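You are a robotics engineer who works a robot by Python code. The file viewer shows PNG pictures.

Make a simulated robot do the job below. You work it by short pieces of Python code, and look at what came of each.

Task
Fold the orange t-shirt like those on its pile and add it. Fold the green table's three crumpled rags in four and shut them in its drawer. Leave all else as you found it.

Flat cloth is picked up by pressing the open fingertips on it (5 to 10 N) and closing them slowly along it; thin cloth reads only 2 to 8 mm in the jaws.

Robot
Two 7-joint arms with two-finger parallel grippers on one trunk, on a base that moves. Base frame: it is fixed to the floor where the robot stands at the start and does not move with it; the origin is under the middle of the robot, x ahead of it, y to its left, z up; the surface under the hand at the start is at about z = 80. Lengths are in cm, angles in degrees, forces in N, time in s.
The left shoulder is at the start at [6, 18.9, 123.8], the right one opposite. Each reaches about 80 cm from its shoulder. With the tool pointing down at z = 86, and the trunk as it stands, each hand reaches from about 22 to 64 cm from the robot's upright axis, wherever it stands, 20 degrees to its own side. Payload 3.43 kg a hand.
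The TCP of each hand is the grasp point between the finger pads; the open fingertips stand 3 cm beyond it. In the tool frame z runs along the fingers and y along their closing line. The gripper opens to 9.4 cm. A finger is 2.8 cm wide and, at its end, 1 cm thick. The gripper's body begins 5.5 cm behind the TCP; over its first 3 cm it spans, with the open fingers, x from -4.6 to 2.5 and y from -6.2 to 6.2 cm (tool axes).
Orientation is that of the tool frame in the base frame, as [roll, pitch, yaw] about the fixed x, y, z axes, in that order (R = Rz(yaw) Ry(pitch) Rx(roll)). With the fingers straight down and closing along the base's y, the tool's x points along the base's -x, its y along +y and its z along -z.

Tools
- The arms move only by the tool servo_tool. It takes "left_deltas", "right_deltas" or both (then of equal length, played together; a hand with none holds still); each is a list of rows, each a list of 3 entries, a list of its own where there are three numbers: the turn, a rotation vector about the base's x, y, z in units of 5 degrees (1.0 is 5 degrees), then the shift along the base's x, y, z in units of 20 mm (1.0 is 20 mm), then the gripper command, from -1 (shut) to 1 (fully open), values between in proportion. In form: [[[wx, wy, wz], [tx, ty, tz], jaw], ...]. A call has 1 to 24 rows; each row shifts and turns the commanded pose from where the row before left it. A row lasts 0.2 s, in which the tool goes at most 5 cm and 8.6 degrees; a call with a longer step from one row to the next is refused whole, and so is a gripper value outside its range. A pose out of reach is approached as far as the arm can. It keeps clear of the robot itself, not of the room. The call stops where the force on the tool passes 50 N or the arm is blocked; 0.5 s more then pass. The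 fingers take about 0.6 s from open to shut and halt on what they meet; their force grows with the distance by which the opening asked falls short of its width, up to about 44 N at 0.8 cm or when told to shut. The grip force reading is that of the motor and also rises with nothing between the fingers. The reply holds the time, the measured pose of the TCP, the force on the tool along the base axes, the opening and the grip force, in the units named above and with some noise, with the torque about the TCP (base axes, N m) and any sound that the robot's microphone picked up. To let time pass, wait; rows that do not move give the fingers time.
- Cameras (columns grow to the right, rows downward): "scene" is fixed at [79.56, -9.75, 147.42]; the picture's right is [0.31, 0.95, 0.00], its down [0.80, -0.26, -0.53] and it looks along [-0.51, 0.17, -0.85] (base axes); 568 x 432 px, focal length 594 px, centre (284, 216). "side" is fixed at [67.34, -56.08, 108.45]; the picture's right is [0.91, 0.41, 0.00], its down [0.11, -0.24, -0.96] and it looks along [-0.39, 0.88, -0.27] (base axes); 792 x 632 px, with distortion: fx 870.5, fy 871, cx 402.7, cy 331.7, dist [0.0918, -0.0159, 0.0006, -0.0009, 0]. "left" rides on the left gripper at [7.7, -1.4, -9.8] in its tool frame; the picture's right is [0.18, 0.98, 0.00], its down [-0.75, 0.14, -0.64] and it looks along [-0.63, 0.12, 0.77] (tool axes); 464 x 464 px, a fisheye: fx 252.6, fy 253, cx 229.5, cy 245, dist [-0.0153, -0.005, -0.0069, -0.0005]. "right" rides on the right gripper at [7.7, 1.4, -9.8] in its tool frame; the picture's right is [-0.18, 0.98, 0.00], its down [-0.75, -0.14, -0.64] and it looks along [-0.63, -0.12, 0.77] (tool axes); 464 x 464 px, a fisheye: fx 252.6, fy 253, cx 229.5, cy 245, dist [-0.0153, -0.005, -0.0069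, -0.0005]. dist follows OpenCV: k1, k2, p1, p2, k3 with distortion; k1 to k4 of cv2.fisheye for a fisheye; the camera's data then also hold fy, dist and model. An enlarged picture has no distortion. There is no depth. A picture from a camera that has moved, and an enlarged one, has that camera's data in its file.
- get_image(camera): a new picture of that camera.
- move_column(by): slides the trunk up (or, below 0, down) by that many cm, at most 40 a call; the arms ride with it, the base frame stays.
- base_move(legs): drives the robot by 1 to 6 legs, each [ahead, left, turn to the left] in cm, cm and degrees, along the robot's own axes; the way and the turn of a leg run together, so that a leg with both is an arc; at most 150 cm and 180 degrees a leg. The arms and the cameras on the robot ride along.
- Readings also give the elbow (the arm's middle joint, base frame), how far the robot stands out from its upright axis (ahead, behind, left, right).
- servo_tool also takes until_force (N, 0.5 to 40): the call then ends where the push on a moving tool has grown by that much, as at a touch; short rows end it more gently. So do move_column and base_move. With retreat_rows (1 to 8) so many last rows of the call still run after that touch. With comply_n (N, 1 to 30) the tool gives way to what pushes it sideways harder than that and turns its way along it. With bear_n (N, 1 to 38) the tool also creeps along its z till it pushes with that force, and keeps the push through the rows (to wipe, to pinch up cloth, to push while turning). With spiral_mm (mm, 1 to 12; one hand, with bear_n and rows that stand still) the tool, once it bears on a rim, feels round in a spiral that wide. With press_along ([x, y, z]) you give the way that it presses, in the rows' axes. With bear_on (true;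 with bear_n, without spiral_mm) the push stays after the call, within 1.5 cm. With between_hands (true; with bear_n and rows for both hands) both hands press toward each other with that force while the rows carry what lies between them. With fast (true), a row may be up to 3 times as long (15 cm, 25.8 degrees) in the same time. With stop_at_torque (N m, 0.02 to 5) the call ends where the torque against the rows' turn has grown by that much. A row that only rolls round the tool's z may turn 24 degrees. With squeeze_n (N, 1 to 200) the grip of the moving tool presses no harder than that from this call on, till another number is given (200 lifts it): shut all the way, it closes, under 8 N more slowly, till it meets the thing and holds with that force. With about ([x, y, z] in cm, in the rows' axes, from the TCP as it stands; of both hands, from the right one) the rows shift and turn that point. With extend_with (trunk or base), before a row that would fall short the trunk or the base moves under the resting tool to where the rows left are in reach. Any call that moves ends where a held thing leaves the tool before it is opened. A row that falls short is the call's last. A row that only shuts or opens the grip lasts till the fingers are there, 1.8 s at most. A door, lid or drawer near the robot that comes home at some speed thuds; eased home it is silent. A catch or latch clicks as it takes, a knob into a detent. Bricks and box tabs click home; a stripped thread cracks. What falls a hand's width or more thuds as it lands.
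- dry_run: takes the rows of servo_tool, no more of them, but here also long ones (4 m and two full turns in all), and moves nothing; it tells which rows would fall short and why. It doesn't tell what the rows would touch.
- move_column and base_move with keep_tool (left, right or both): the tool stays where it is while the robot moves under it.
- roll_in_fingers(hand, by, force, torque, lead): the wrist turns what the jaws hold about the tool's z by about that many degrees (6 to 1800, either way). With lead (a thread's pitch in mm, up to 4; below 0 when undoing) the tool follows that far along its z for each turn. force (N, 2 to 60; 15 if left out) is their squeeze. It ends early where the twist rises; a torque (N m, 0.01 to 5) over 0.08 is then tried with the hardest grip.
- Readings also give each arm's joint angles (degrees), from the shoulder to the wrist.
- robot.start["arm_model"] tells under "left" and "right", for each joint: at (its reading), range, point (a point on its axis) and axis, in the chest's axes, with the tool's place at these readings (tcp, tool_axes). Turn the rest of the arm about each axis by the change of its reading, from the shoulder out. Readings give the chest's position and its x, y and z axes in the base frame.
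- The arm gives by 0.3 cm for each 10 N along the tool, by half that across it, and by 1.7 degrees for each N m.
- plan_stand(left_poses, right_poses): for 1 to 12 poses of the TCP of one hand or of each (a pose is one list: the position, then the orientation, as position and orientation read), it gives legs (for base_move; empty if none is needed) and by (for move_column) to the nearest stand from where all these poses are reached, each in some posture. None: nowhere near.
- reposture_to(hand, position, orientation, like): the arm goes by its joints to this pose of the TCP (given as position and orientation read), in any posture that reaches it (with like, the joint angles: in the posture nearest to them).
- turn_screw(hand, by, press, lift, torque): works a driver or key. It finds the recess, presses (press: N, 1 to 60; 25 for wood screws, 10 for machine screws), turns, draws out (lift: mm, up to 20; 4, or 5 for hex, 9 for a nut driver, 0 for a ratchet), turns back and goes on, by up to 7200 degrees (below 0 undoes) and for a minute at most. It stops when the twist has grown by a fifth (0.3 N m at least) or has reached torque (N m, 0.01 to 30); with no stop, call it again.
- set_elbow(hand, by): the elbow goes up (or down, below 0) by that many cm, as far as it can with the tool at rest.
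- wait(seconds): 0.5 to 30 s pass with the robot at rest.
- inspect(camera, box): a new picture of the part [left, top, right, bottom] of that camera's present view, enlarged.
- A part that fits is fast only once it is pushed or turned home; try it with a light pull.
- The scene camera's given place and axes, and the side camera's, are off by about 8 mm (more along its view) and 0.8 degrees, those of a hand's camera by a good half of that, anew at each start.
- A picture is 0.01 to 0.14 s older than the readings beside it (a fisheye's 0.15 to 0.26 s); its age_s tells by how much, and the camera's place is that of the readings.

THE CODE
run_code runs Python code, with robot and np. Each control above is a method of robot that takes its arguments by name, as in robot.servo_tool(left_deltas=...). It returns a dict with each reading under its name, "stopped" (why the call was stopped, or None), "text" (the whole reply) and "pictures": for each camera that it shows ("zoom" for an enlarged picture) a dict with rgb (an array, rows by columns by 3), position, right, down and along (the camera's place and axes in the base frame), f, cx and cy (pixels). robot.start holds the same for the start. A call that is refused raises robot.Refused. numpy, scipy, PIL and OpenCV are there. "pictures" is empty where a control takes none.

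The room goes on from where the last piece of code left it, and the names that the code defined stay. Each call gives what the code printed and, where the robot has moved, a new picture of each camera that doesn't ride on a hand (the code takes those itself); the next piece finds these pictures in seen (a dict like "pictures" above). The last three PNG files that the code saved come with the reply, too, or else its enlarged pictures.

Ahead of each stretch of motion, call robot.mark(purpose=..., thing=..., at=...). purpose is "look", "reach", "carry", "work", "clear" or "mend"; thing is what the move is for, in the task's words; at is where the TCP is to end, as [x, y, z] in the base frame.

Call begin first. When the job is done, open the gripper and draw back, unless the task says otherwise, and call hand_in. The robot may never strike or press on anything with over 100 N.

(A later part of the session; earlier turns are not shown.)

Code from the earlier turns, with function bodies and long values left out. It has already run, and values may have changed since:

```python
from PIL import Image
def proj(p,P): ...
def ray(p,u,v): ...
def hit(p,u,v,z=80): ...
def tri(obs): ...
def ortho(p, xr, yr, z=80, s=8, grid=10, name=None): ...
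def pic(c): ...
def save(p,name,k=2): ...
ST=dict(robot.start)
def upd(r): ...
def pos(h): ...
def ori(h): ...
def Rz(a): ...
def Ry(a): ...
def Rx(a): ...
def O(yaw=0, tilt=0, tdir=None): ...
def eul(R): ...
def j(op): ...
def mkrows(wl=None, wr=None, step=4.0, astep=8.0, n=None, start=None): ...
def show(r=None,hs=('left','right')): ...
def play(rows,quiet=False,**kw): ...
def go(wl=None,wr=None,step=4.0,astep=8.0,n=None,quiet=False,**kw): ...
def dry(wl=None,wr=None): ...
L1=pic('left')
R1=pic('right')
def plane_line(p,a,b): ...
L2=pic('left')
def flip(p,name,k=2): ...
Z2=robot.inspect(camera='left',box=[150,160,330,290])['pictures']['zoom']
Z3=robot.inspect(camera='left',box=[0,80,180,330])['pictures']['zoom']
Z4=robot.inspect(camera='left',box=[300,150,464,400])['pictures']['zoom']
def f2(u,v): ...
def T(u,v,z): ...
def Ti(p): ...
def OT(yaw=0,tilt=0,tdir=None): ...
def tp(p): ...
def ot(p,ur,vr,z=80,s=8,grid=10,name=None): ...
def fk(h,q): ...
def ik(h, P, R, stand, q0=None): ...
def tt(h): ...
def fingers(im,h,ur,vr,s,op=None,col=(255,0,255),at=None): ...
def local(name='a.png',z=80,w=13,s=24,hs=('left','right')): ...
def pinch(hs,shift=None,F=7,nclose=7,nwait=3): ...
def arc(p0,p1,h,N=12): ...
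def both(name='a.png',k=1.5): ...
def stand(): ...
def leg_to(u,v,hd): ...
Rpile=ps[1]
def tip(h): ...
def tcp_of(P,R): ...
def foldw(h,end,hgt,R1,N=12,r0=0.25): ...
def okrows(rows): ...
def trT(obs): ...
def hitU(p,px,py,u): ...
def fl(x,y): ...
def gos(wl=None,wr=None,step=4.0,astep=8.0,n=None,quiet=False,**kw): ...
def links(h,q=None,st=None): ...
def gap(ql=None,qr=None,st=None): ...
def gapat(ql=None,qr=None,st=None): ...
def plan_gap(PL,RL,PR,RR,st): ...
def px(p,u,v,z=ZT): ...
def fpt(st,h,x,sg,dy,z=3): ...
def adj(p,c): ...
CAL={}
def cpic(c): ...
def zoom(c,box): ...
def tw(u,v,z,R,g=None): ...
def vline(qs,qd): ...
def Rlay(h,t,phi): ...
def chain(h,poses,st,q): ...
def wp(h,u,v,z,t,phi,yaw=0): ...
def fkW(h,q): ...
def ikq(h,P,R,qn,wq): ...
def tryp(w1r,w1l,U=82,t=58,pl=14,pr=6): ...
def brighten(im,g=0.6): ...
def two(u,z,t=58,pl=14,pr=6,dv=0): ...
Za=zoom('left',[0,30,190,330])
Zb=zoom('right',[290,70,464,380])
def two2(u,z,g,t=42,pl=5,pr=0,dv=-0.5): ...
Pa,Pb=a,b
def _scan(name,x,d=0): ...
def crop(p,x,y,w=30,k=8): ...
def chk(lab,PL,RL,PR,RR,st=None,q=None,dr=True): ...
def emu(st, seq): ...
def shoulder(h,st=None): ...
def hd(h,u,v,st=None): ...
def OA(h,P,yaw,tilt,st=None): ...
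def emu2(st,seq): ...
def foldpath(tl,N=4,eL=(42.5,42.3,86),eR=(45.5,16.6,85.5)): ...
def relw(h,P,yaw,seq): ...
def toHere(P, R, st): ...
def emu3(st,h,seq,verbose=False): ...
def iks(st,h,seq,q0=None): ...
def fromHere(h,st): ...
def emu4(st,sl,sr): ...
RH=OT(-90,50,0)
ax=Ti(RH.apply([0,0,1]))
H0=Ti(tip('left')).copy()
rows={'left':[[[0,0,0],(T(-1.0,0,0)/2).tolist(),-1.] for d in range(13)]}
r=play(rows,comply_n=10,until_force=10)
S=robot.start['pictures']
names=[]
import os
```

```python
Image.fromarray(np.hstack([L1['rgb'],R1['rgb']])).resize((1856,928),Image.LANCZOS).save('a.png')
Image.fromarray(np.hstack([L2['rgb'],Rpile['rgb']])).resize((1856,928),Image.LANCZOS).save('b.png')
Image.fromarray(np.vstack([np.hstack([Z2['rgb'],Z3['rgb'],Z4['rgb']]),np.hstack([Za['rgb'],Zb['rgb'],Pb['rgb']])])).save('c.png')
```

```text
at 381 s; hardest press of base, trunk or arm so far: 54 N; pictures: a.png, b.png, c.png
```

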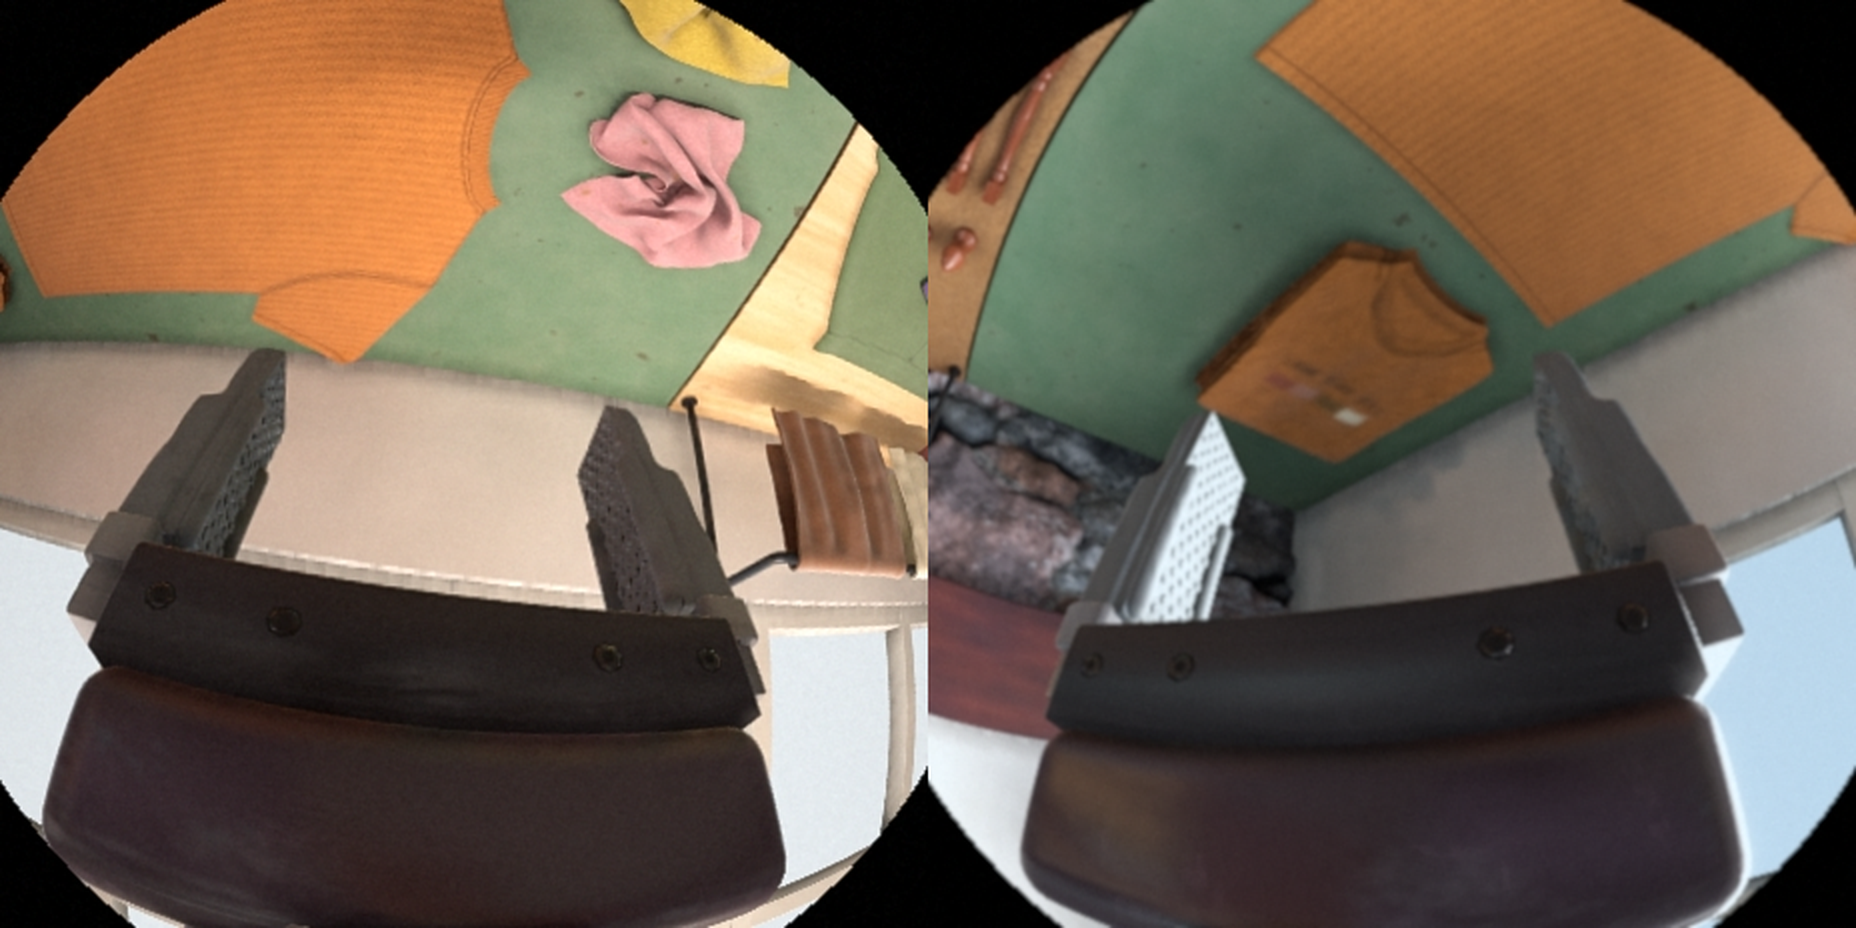

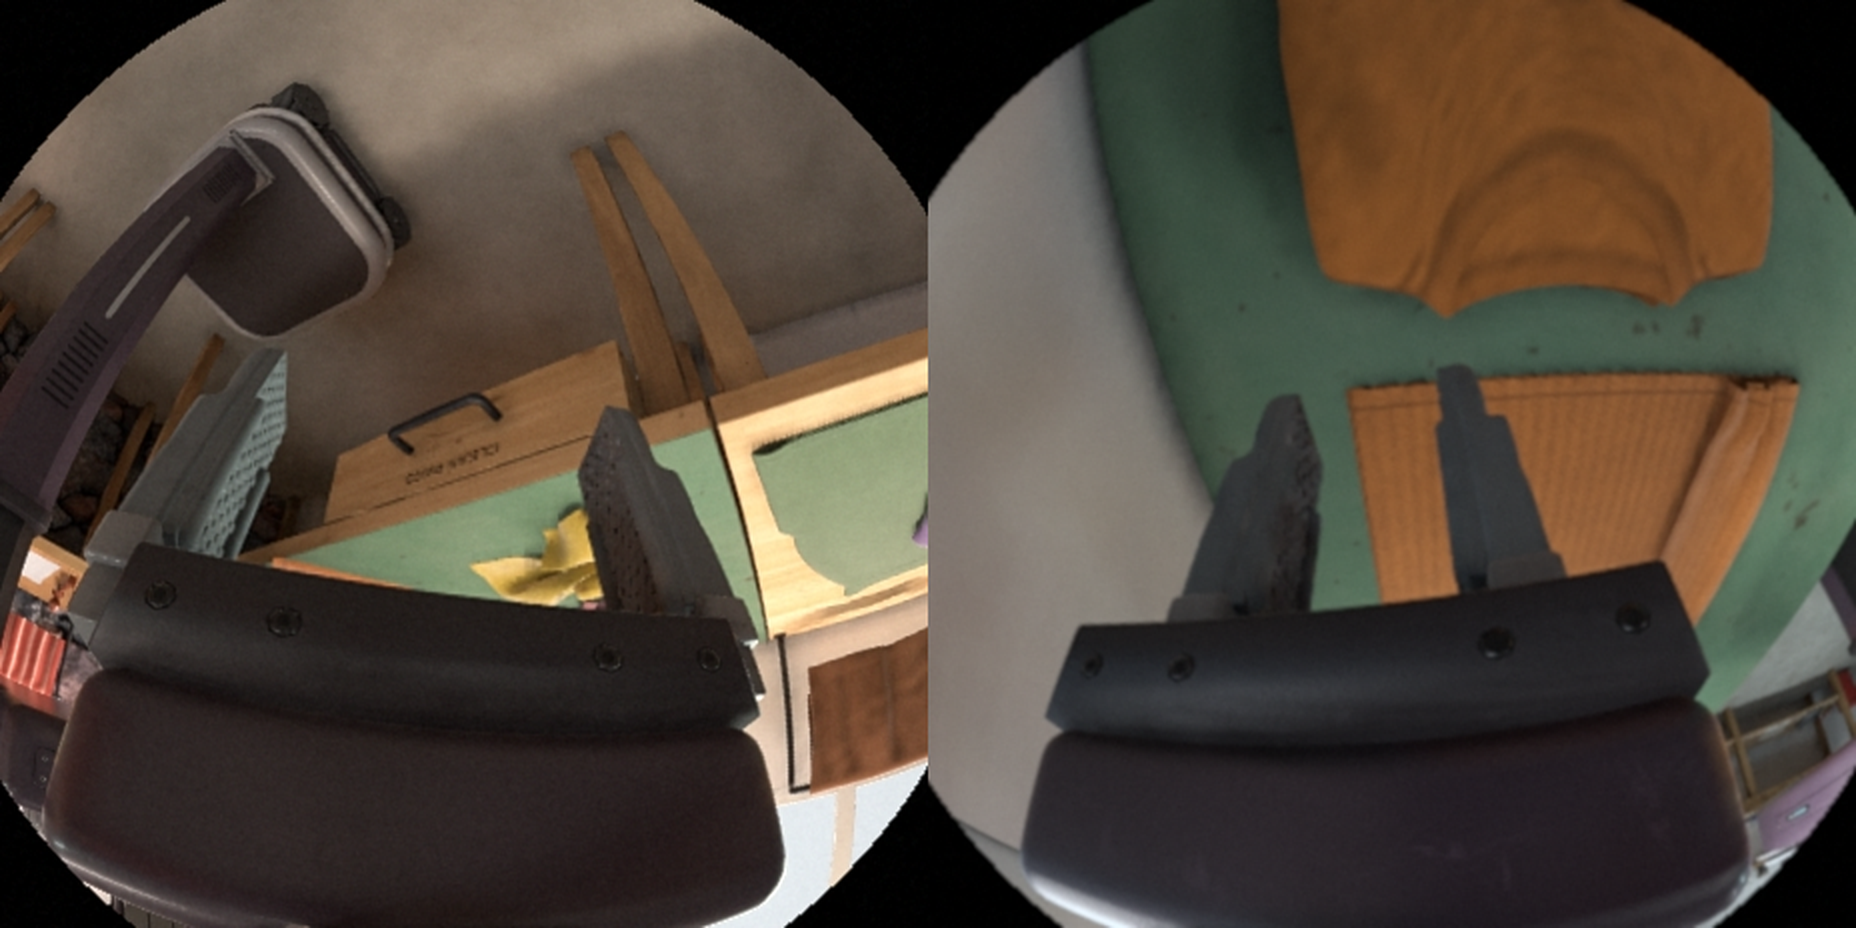

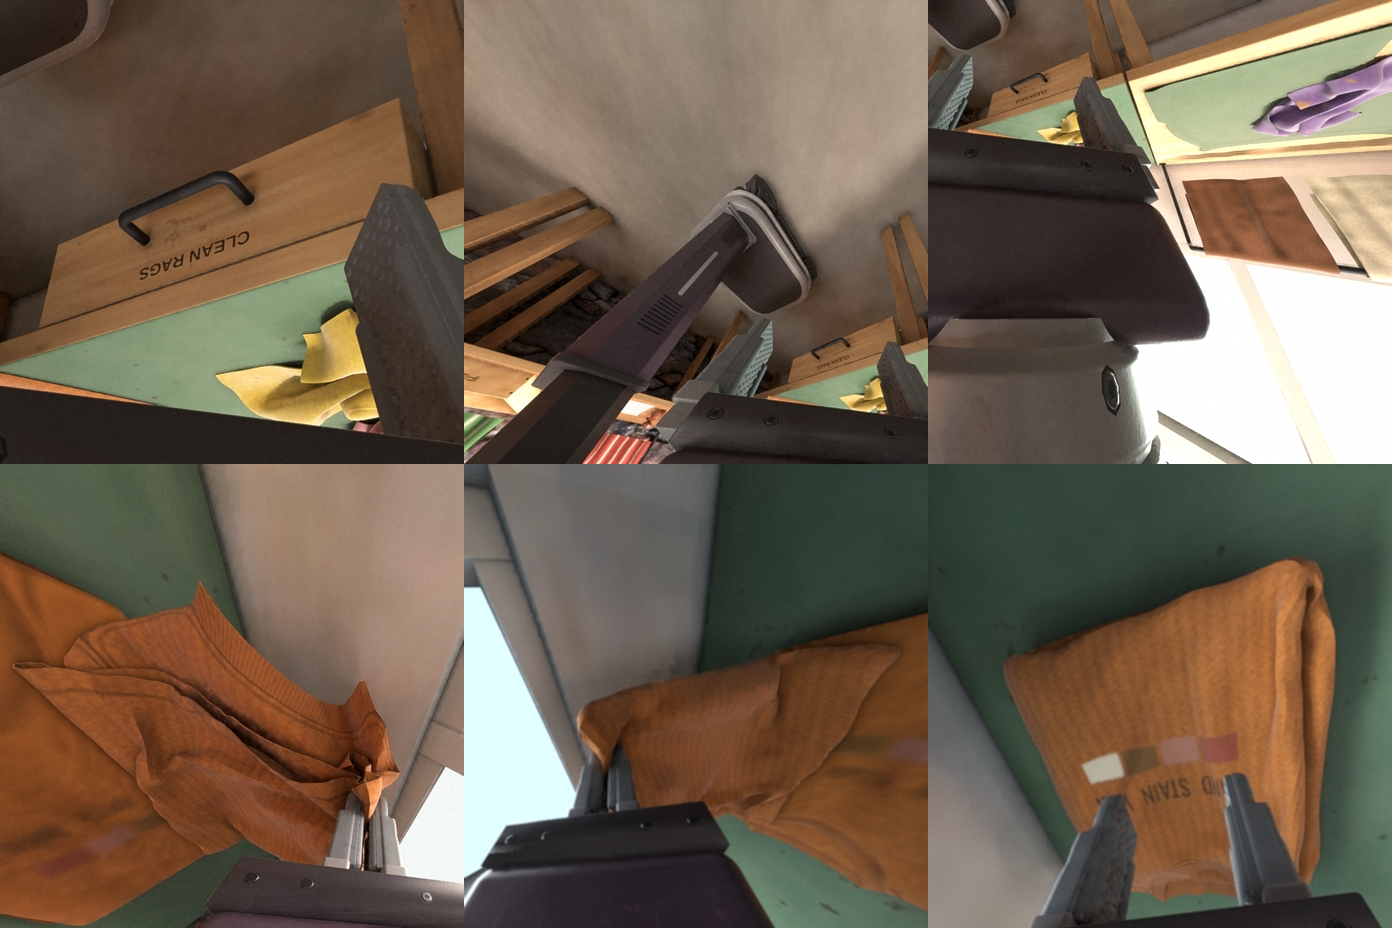

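```python
pl=pic('left'); print(Ti(pl['position']))
for P in [(20,18,76),(20,52,76),(20,35,70),(30,35,68),(40,35,68)]: print(P,np.round(proj(pl,T(*P))[:2]))
def gam(a,g=0.5): return (255*(a/255.)**g).astype(np.uint8)
zs_=[zoom('left',b) for b in ([370,50,450,130],[345,120,425,200],[300,200,400,300])]
Image.fromarray(np.hstack([gam(z['rgb'],0.55) for z in zs_])).resize((1800,600),Image.LANCZOS).save('a.png')
z=zoom('side',[480,190,660,300]); save(z,'b.png',1.5)
z=zoom('right',[0,200,90,290]); save(z,'c.png',1.8)
```

```text
[-21.14824745  43.23024092  77.17      ]
(20, 18, 76) [338. 253.]
(20, 52, 76) [416.  78.]
(20, 35, 70) [348. 155.]
(30, 35, 68) [350. 145.]
(40, 35, 68) [359. 143.]
at 381 s; hardest press of base, trunk or arm so far: 54 N; pictures: a.png, b.png, c.png
```

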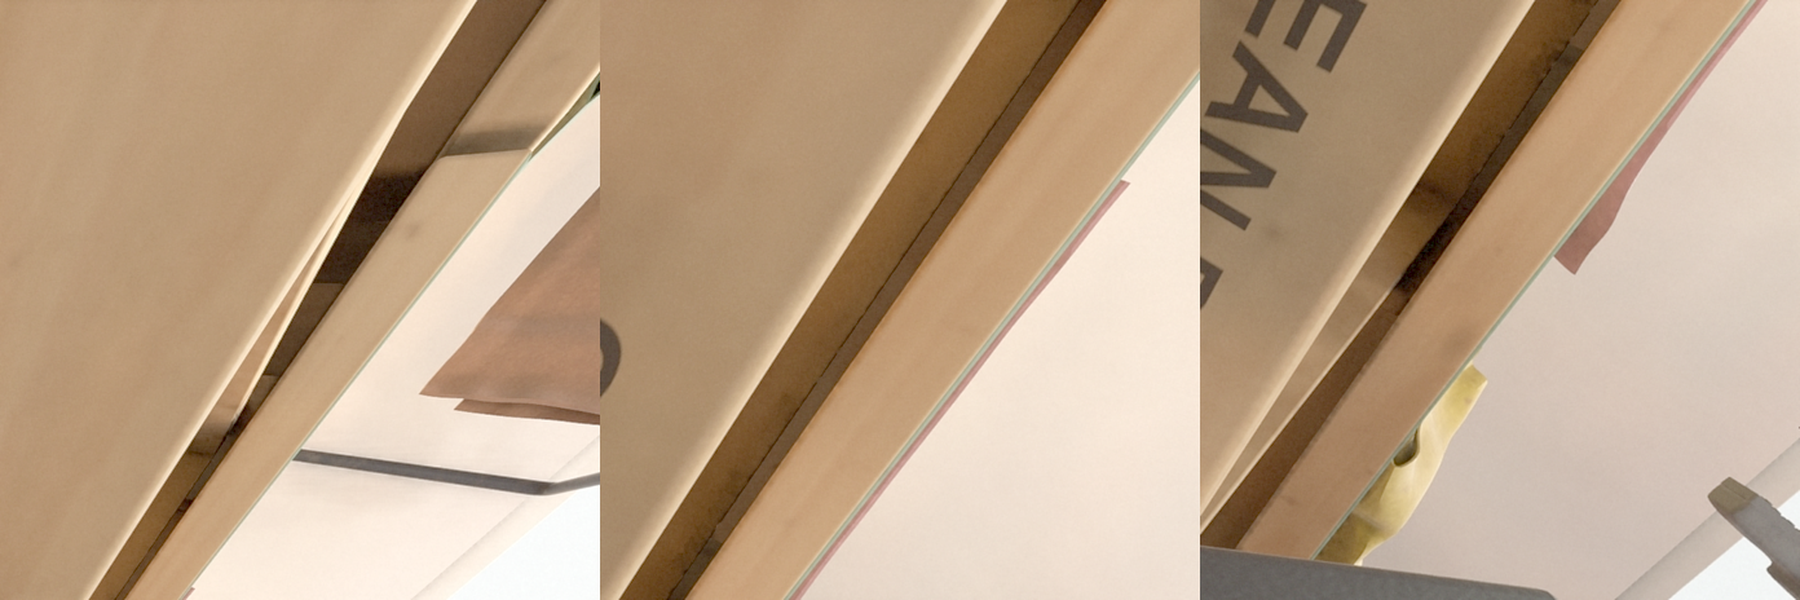

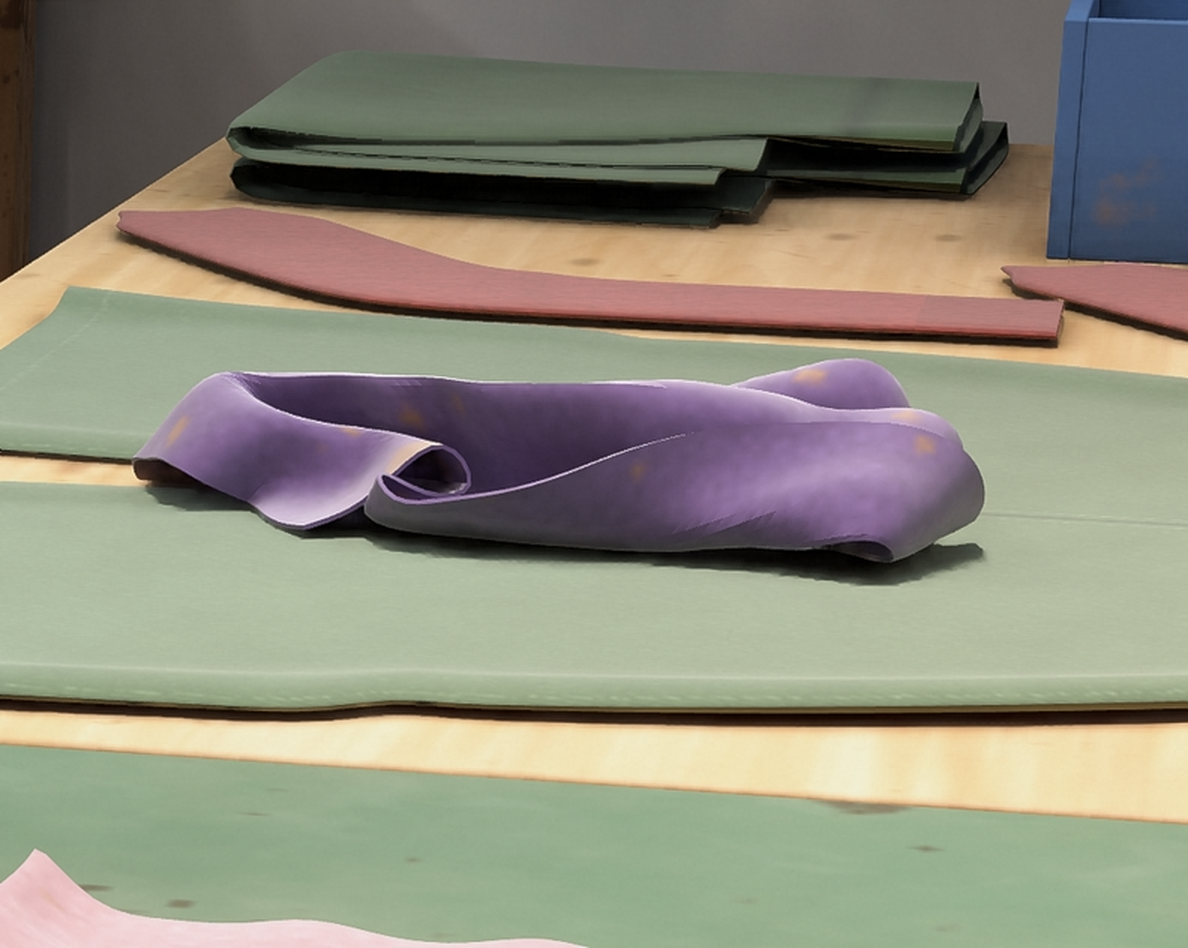

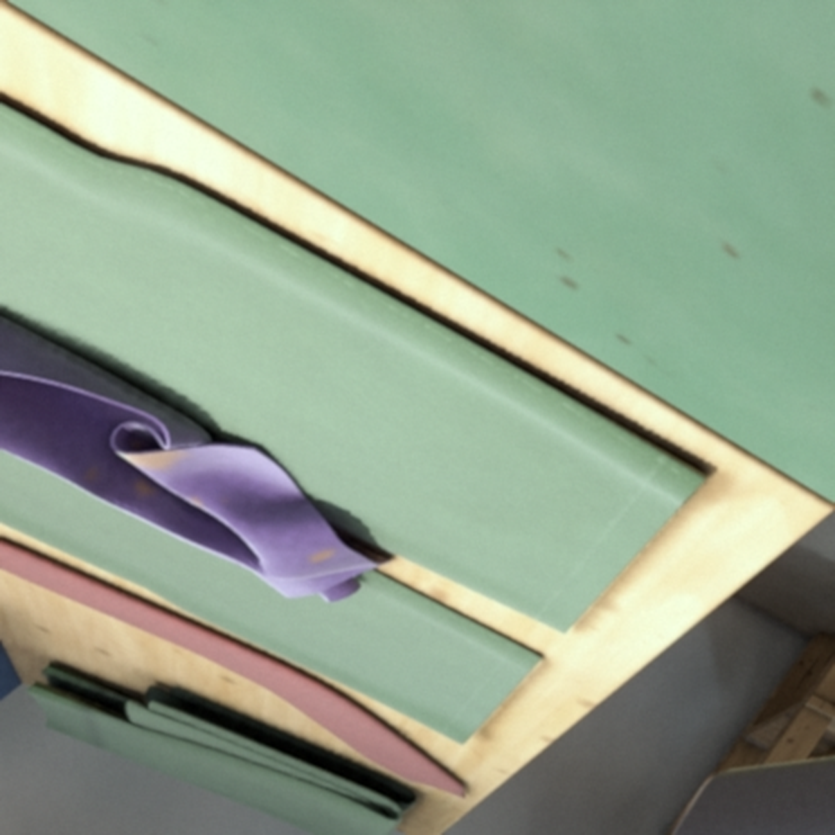

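```python
pr=pic('right'); print(Ti(pr['position']))
def cp(c):
    p=pic(c); return adj(p,CAL[c]) if c in CAL else p
sc=cp('scene'); sd=cp('side')
ims=[ot(pr,(-14,24),(12,58),z=z_,s=14,grid=5) for z_ in (75.5,67.5)]
Image.fromarray(np.hstack(ims)).save('a.png')
z=zoom('side',[30,280,350,460]); save(z,'b.png',1.5); zsd=z
z=zoom('scene',[255,0,510,110]); save(z,'c.png',2.2); zsc=z; print(zsd['rgb'].shape,zsc['rgb'].shape)
```

```text
[ 23.86607467  13.65164386 100.39      ]
(632, 792, 3) (432, 568, 3)
at 381 s; hardest press of base, trunk or arm so far: 54 N; pictures: a.png, b.png, c.png
```

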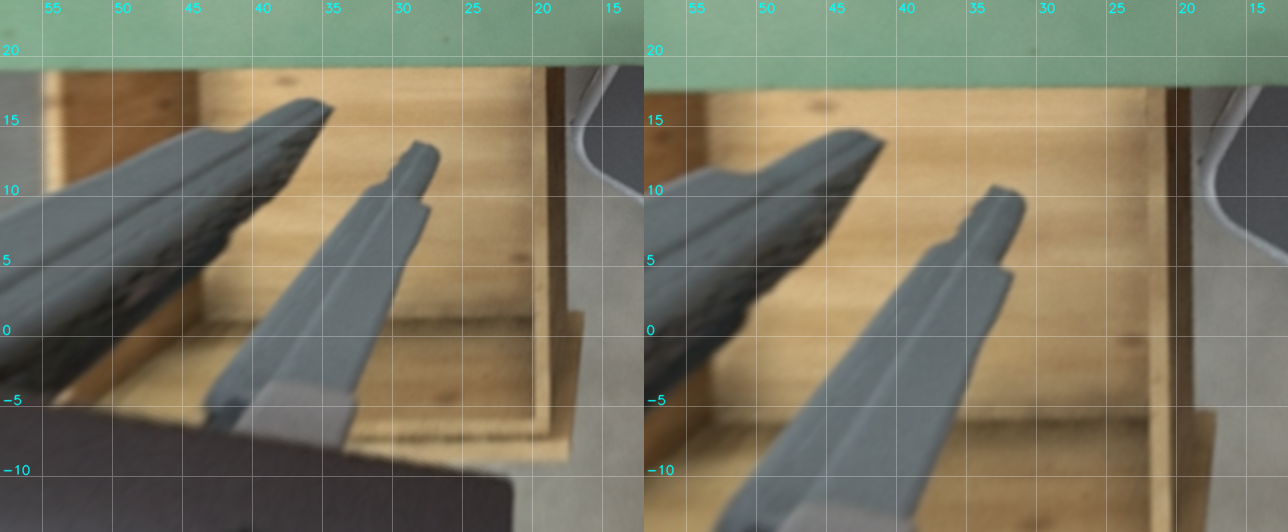

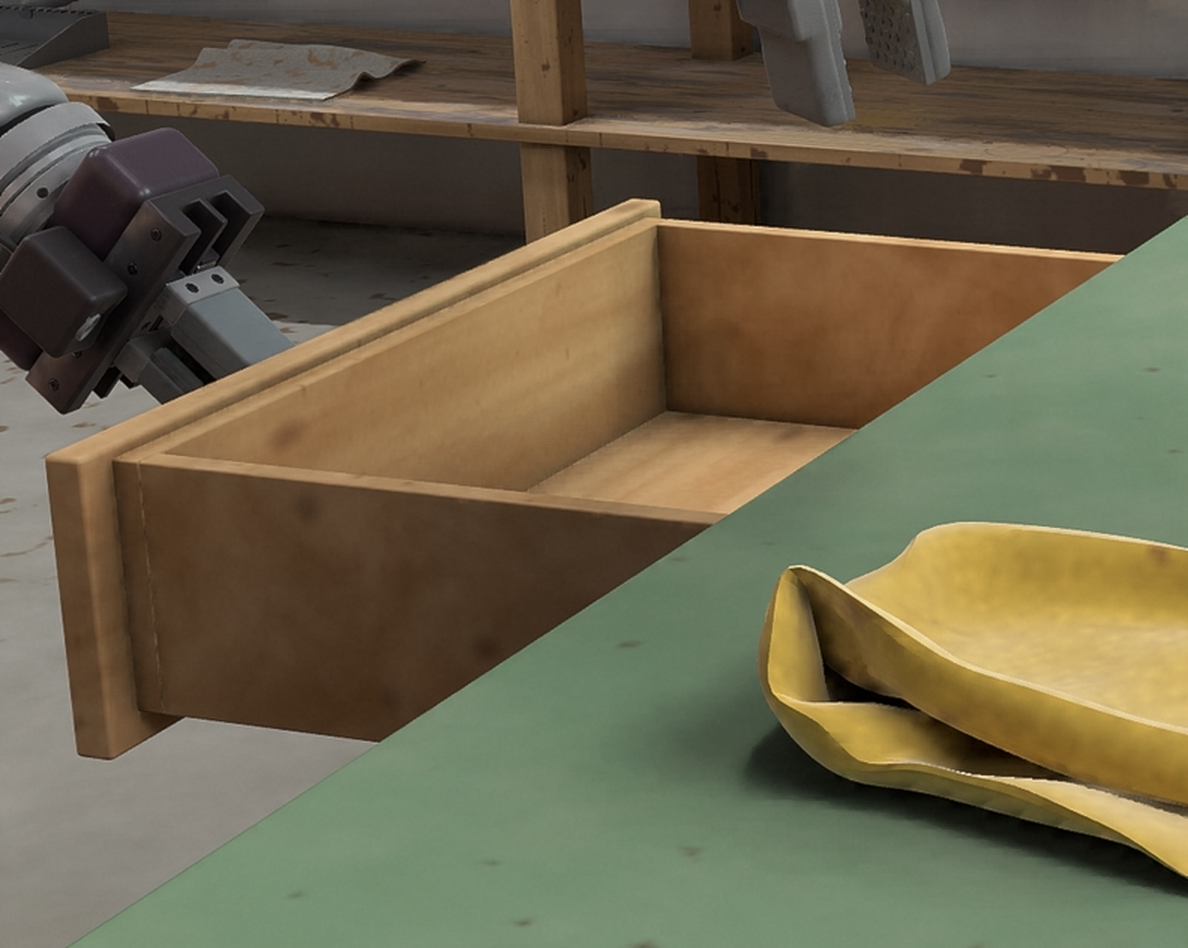

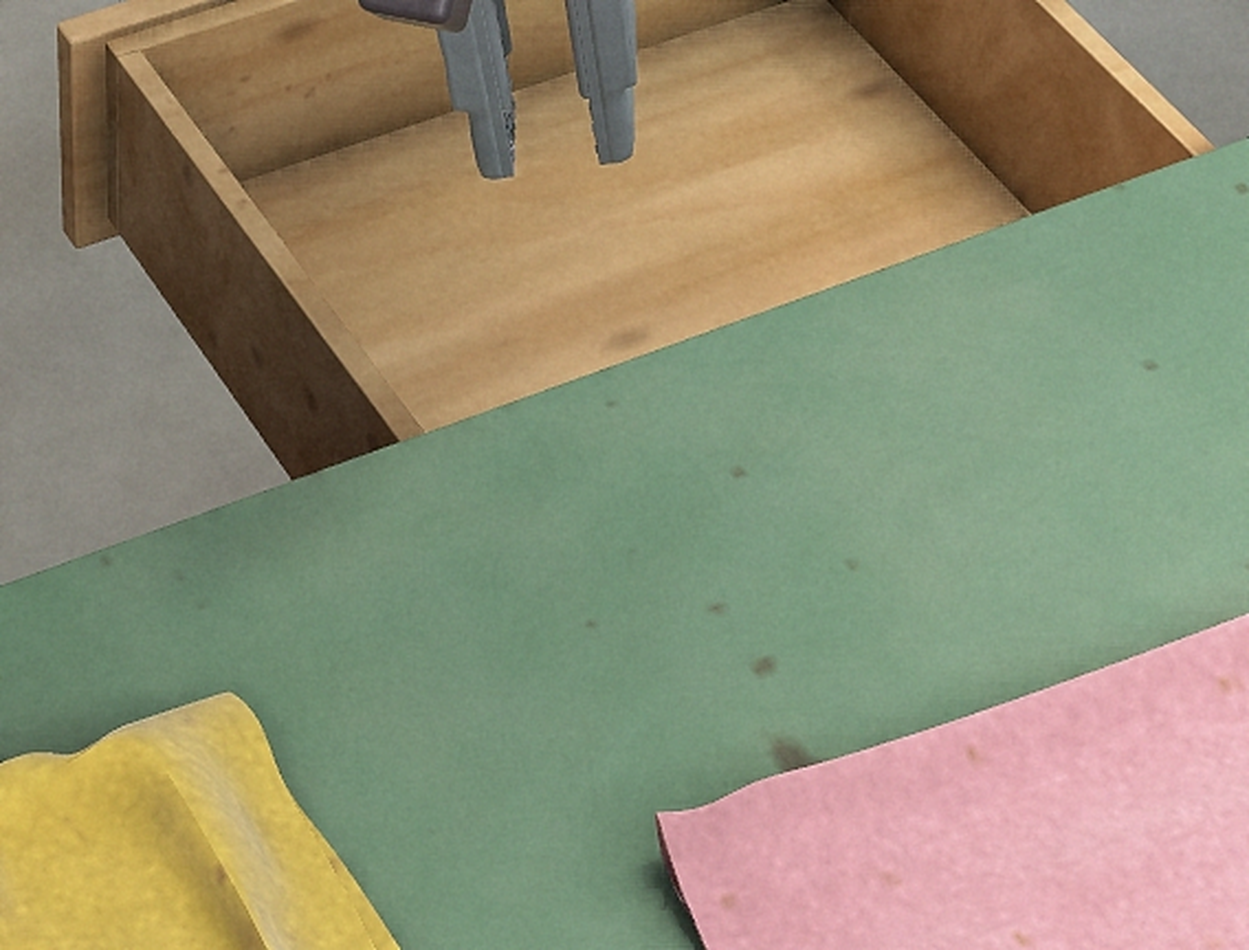

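```python
zy=zoom('scene',[205,125,375,275]); zp=zoom('scene',[380,95,568,275])
a=ot(zy,(24,50),(-14,10),z=81.5,s=30,grid=2); b=ot(zp,(35,61),(11,47),z=80.8,s=30,grid=2)
Image.fromarray(np.hstack([a,b])).save('a.png')
z=zoom('side',[220,360,480,500]); save(z,'b.png',1.5); save(zy,'c.png',2)
```

```text
at 381 s; hardest press of base, trunk or arm so far: 54 N; pictures: a.png, b.png, c.png
```

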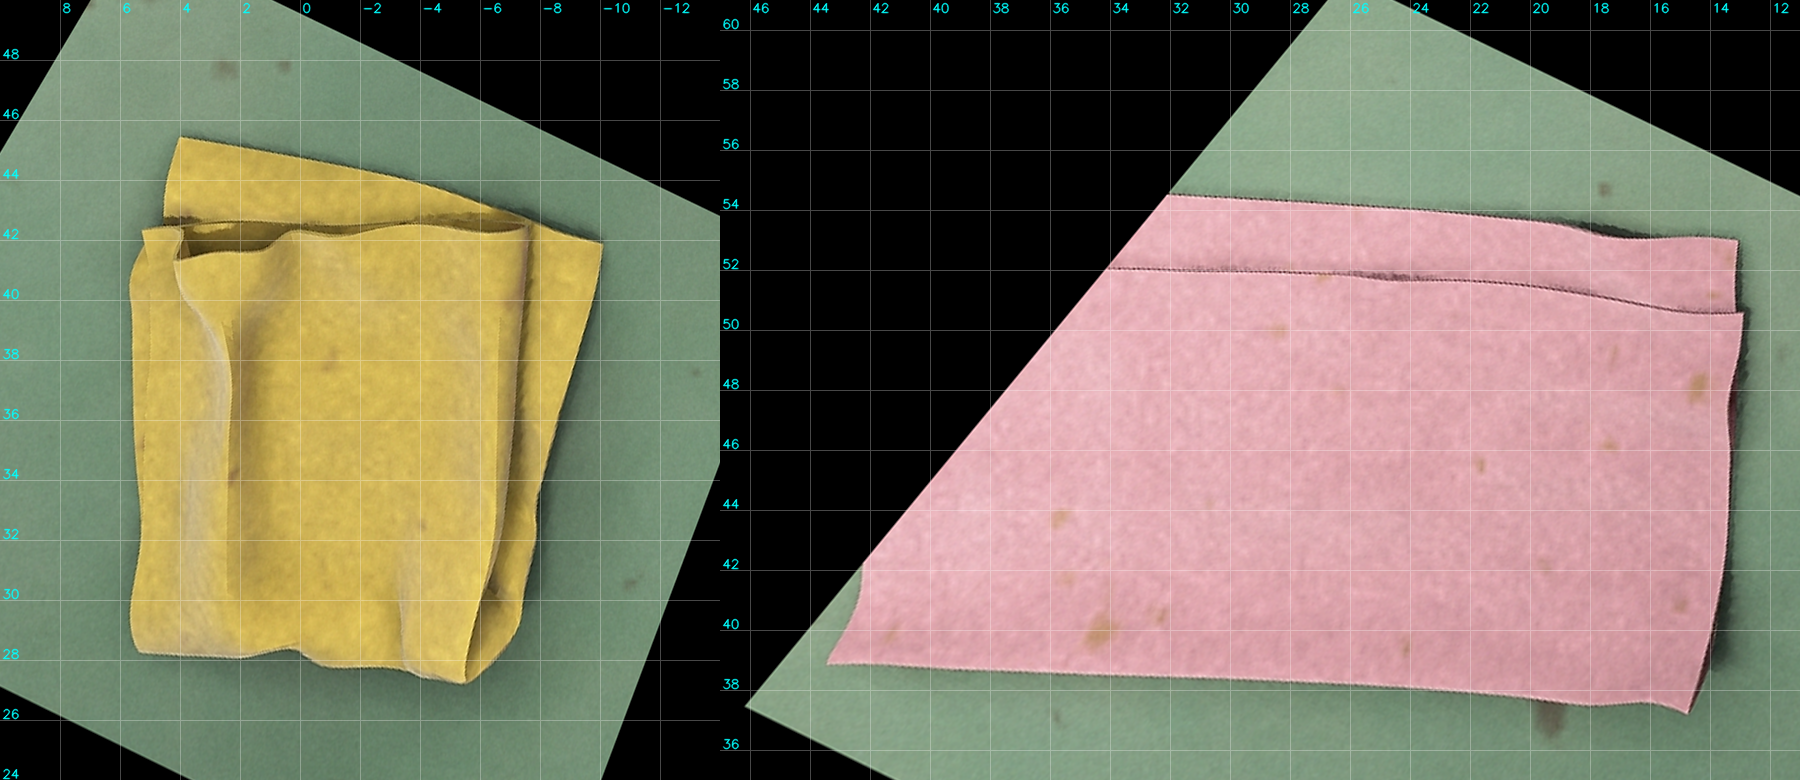

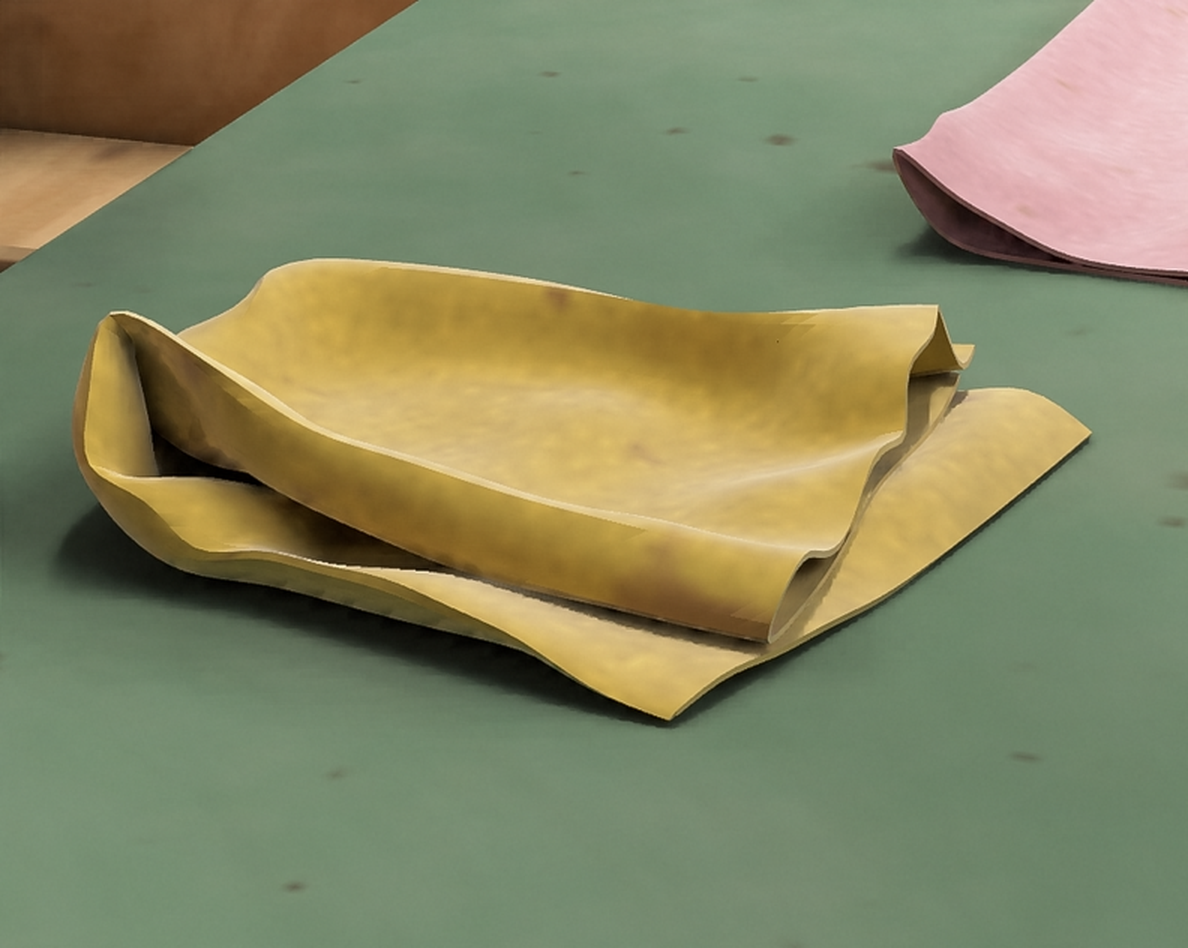

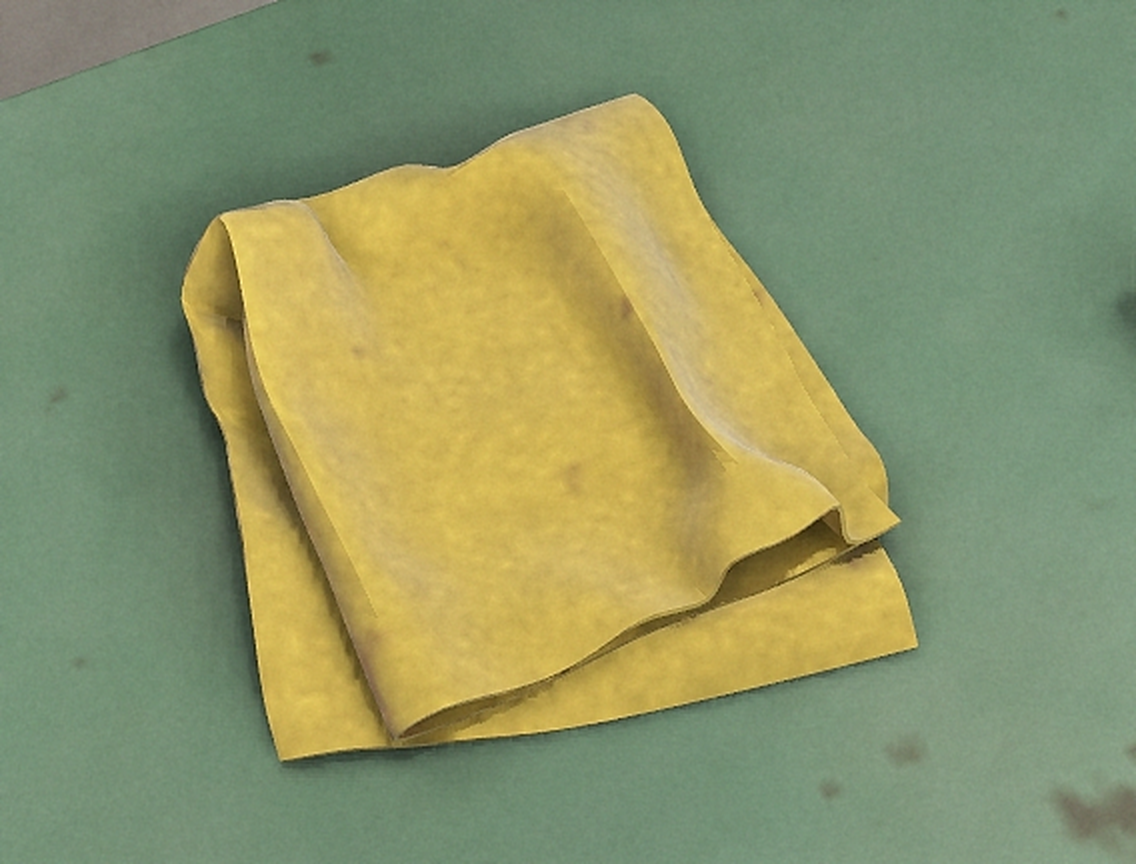

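```python
HOPEN=Ti(tip('left')).copy(); print(HOPEN)
PLn=np.array([-19,42,97.]); RLn=OA('left',PLn,-20,12)
PRc=Ti(tip('right'))
wl=[tw(*HOPEN,RH,j(3.2)),tw(*(HOPEN-ax*6),RH,j(3.6)),tw(-18,39,86,OA('left',(-18,39),-55,32),j(4.5)),tw(*PLn,RLn,j(4.5))]
wr=[tw(PRc[0]+1.5,PRc[1]+2,91,OA('right',(PRc[0]+1.5,PRc[1]+2),152,6),j(3)),tw(24,25,92,OT(157),j(4)),tw(37,27,92,OT(168),j(5.6)),tw(45.7,28.2,87.5,OT(176.5),j(5.6))]
rows=mkrows(wl,wr,step=4,astep=8,n=[3,2,3,3]); print(okrows(rows),len(rows['left']))
```

```text
[-10.43555992  35.34678436  70.22985809]
True 19
at 381 s; hardest press of base, trunk or arm so far: 54 N; pictures: scene, side
```

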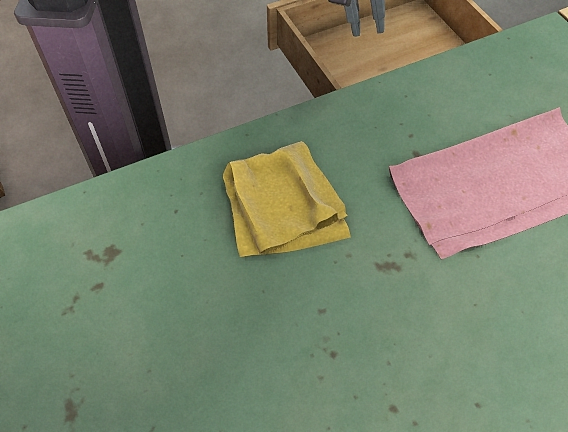

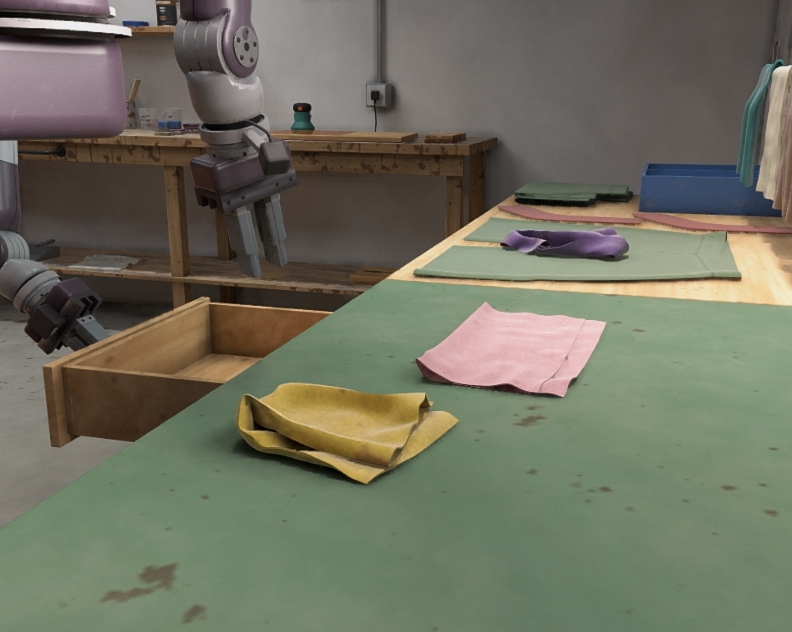

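```python
robot.mark(purpose='reach',thing='pink rag',at=T(45.7,28.2,83.6).tolist())
gos(wl,wr,step=4,astep=8,n=[3,2,3,3])
print(ST['left_joint angles'],ST['right_joint angles'],stand())
both('c.png'); local('a.png',z=80.8,w=18,s=22,hs=('right',))
```

```text
left [-24.1  38.5 100. ] [169.  -4. 168.] F [-0.2, -0.9, -0.4] op 4.55 g 0.1
right [41.9 33.9 90.4] [180.   0.   4.] F [-0.4, -0.4, -0.2] op 5.59 g 0.1
stopped: None | t 385.4 base [-4.93, -2.03, 67.3] chest z 122.26
[31.8, -0.2, 50.2, 116.7, 7.8, 1.6, -119.3] [12.7, 50.8, 29.1, 66.6, 0.3, 33.5, -129.7] [ -5.15279134  -1.36913894  59.8        122.26      ]
at 385 s; hardest press of base, trunk or arm so far: 54 N; pictures: scene, side, c.png, a.png
```

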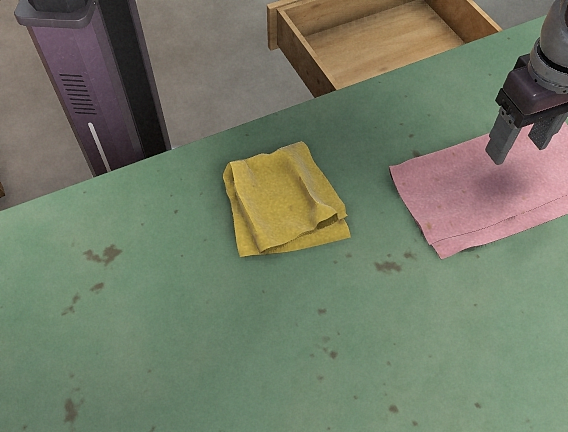

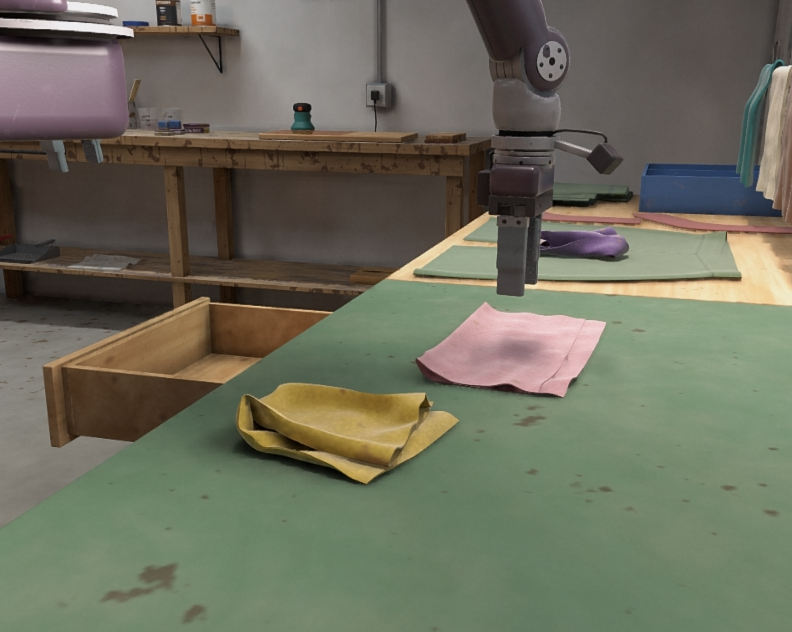

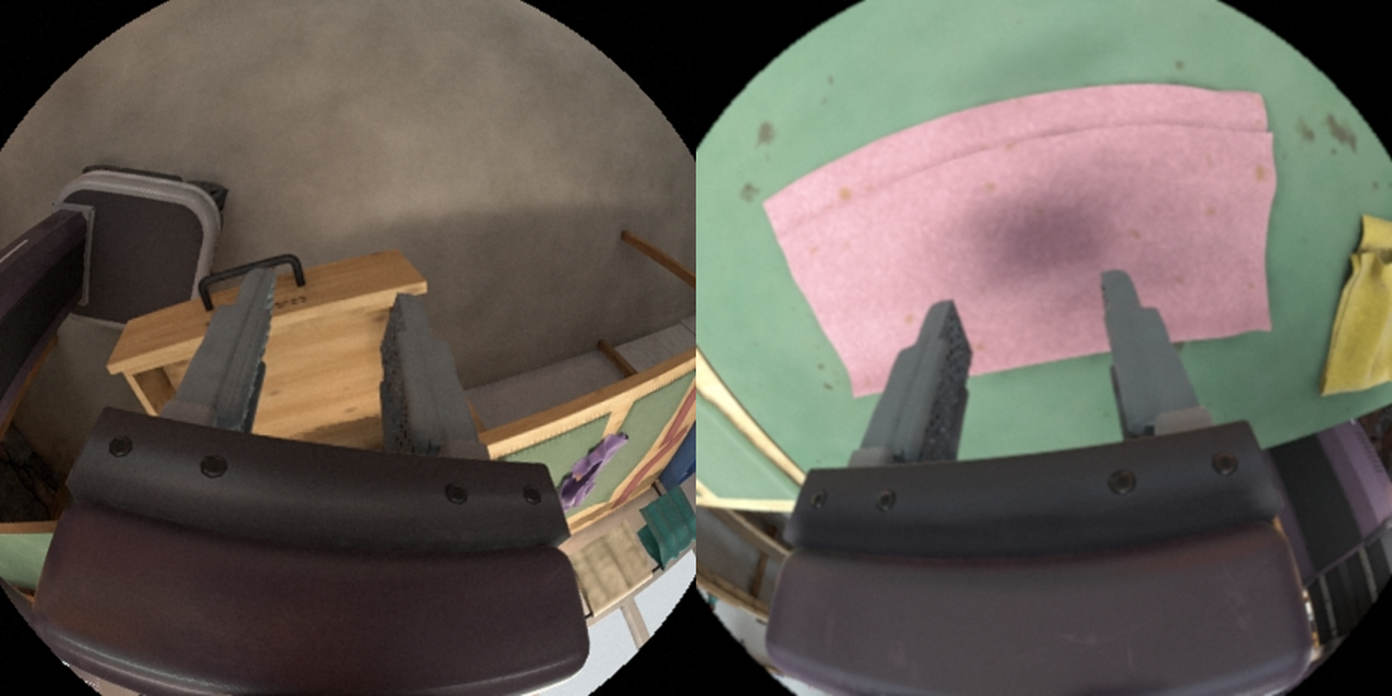

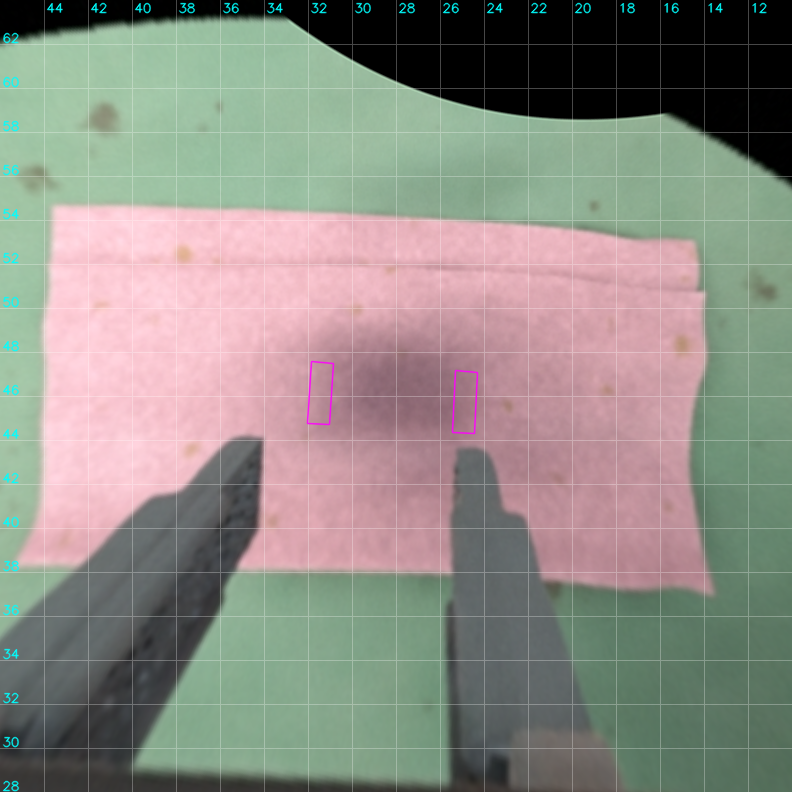

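```python
z1=zoom('left',[150,200,280,330]); z2=zoom('left',[0,200,130,380]); z3=zoom('left',[280,130,464,300]); z4=zoom('left',[350,260,450,360])
Image.fromarray(np.vstack([np.hstack([gam(z1['rgb'],0.8),gam(z2['rgb'],0.5)]),np.hstack([gam(z3['rgb'],0.6),z4['rgb']])])).resize((1400,1400),Image.LANCZOS).save('a.png')
pl=pic('left'); Image.fromarray(ot(pl,(-10,40),(12,58),z=67.5,s=16,grid=5)).save('b.png'); print(Ti(pl['position']))
```

```text
[-26.57586599  40.61632488 109.85      ]
at 385 s; hardest press of base, trunk or arm so far: 54 N; pictures: a.png, b.png
```

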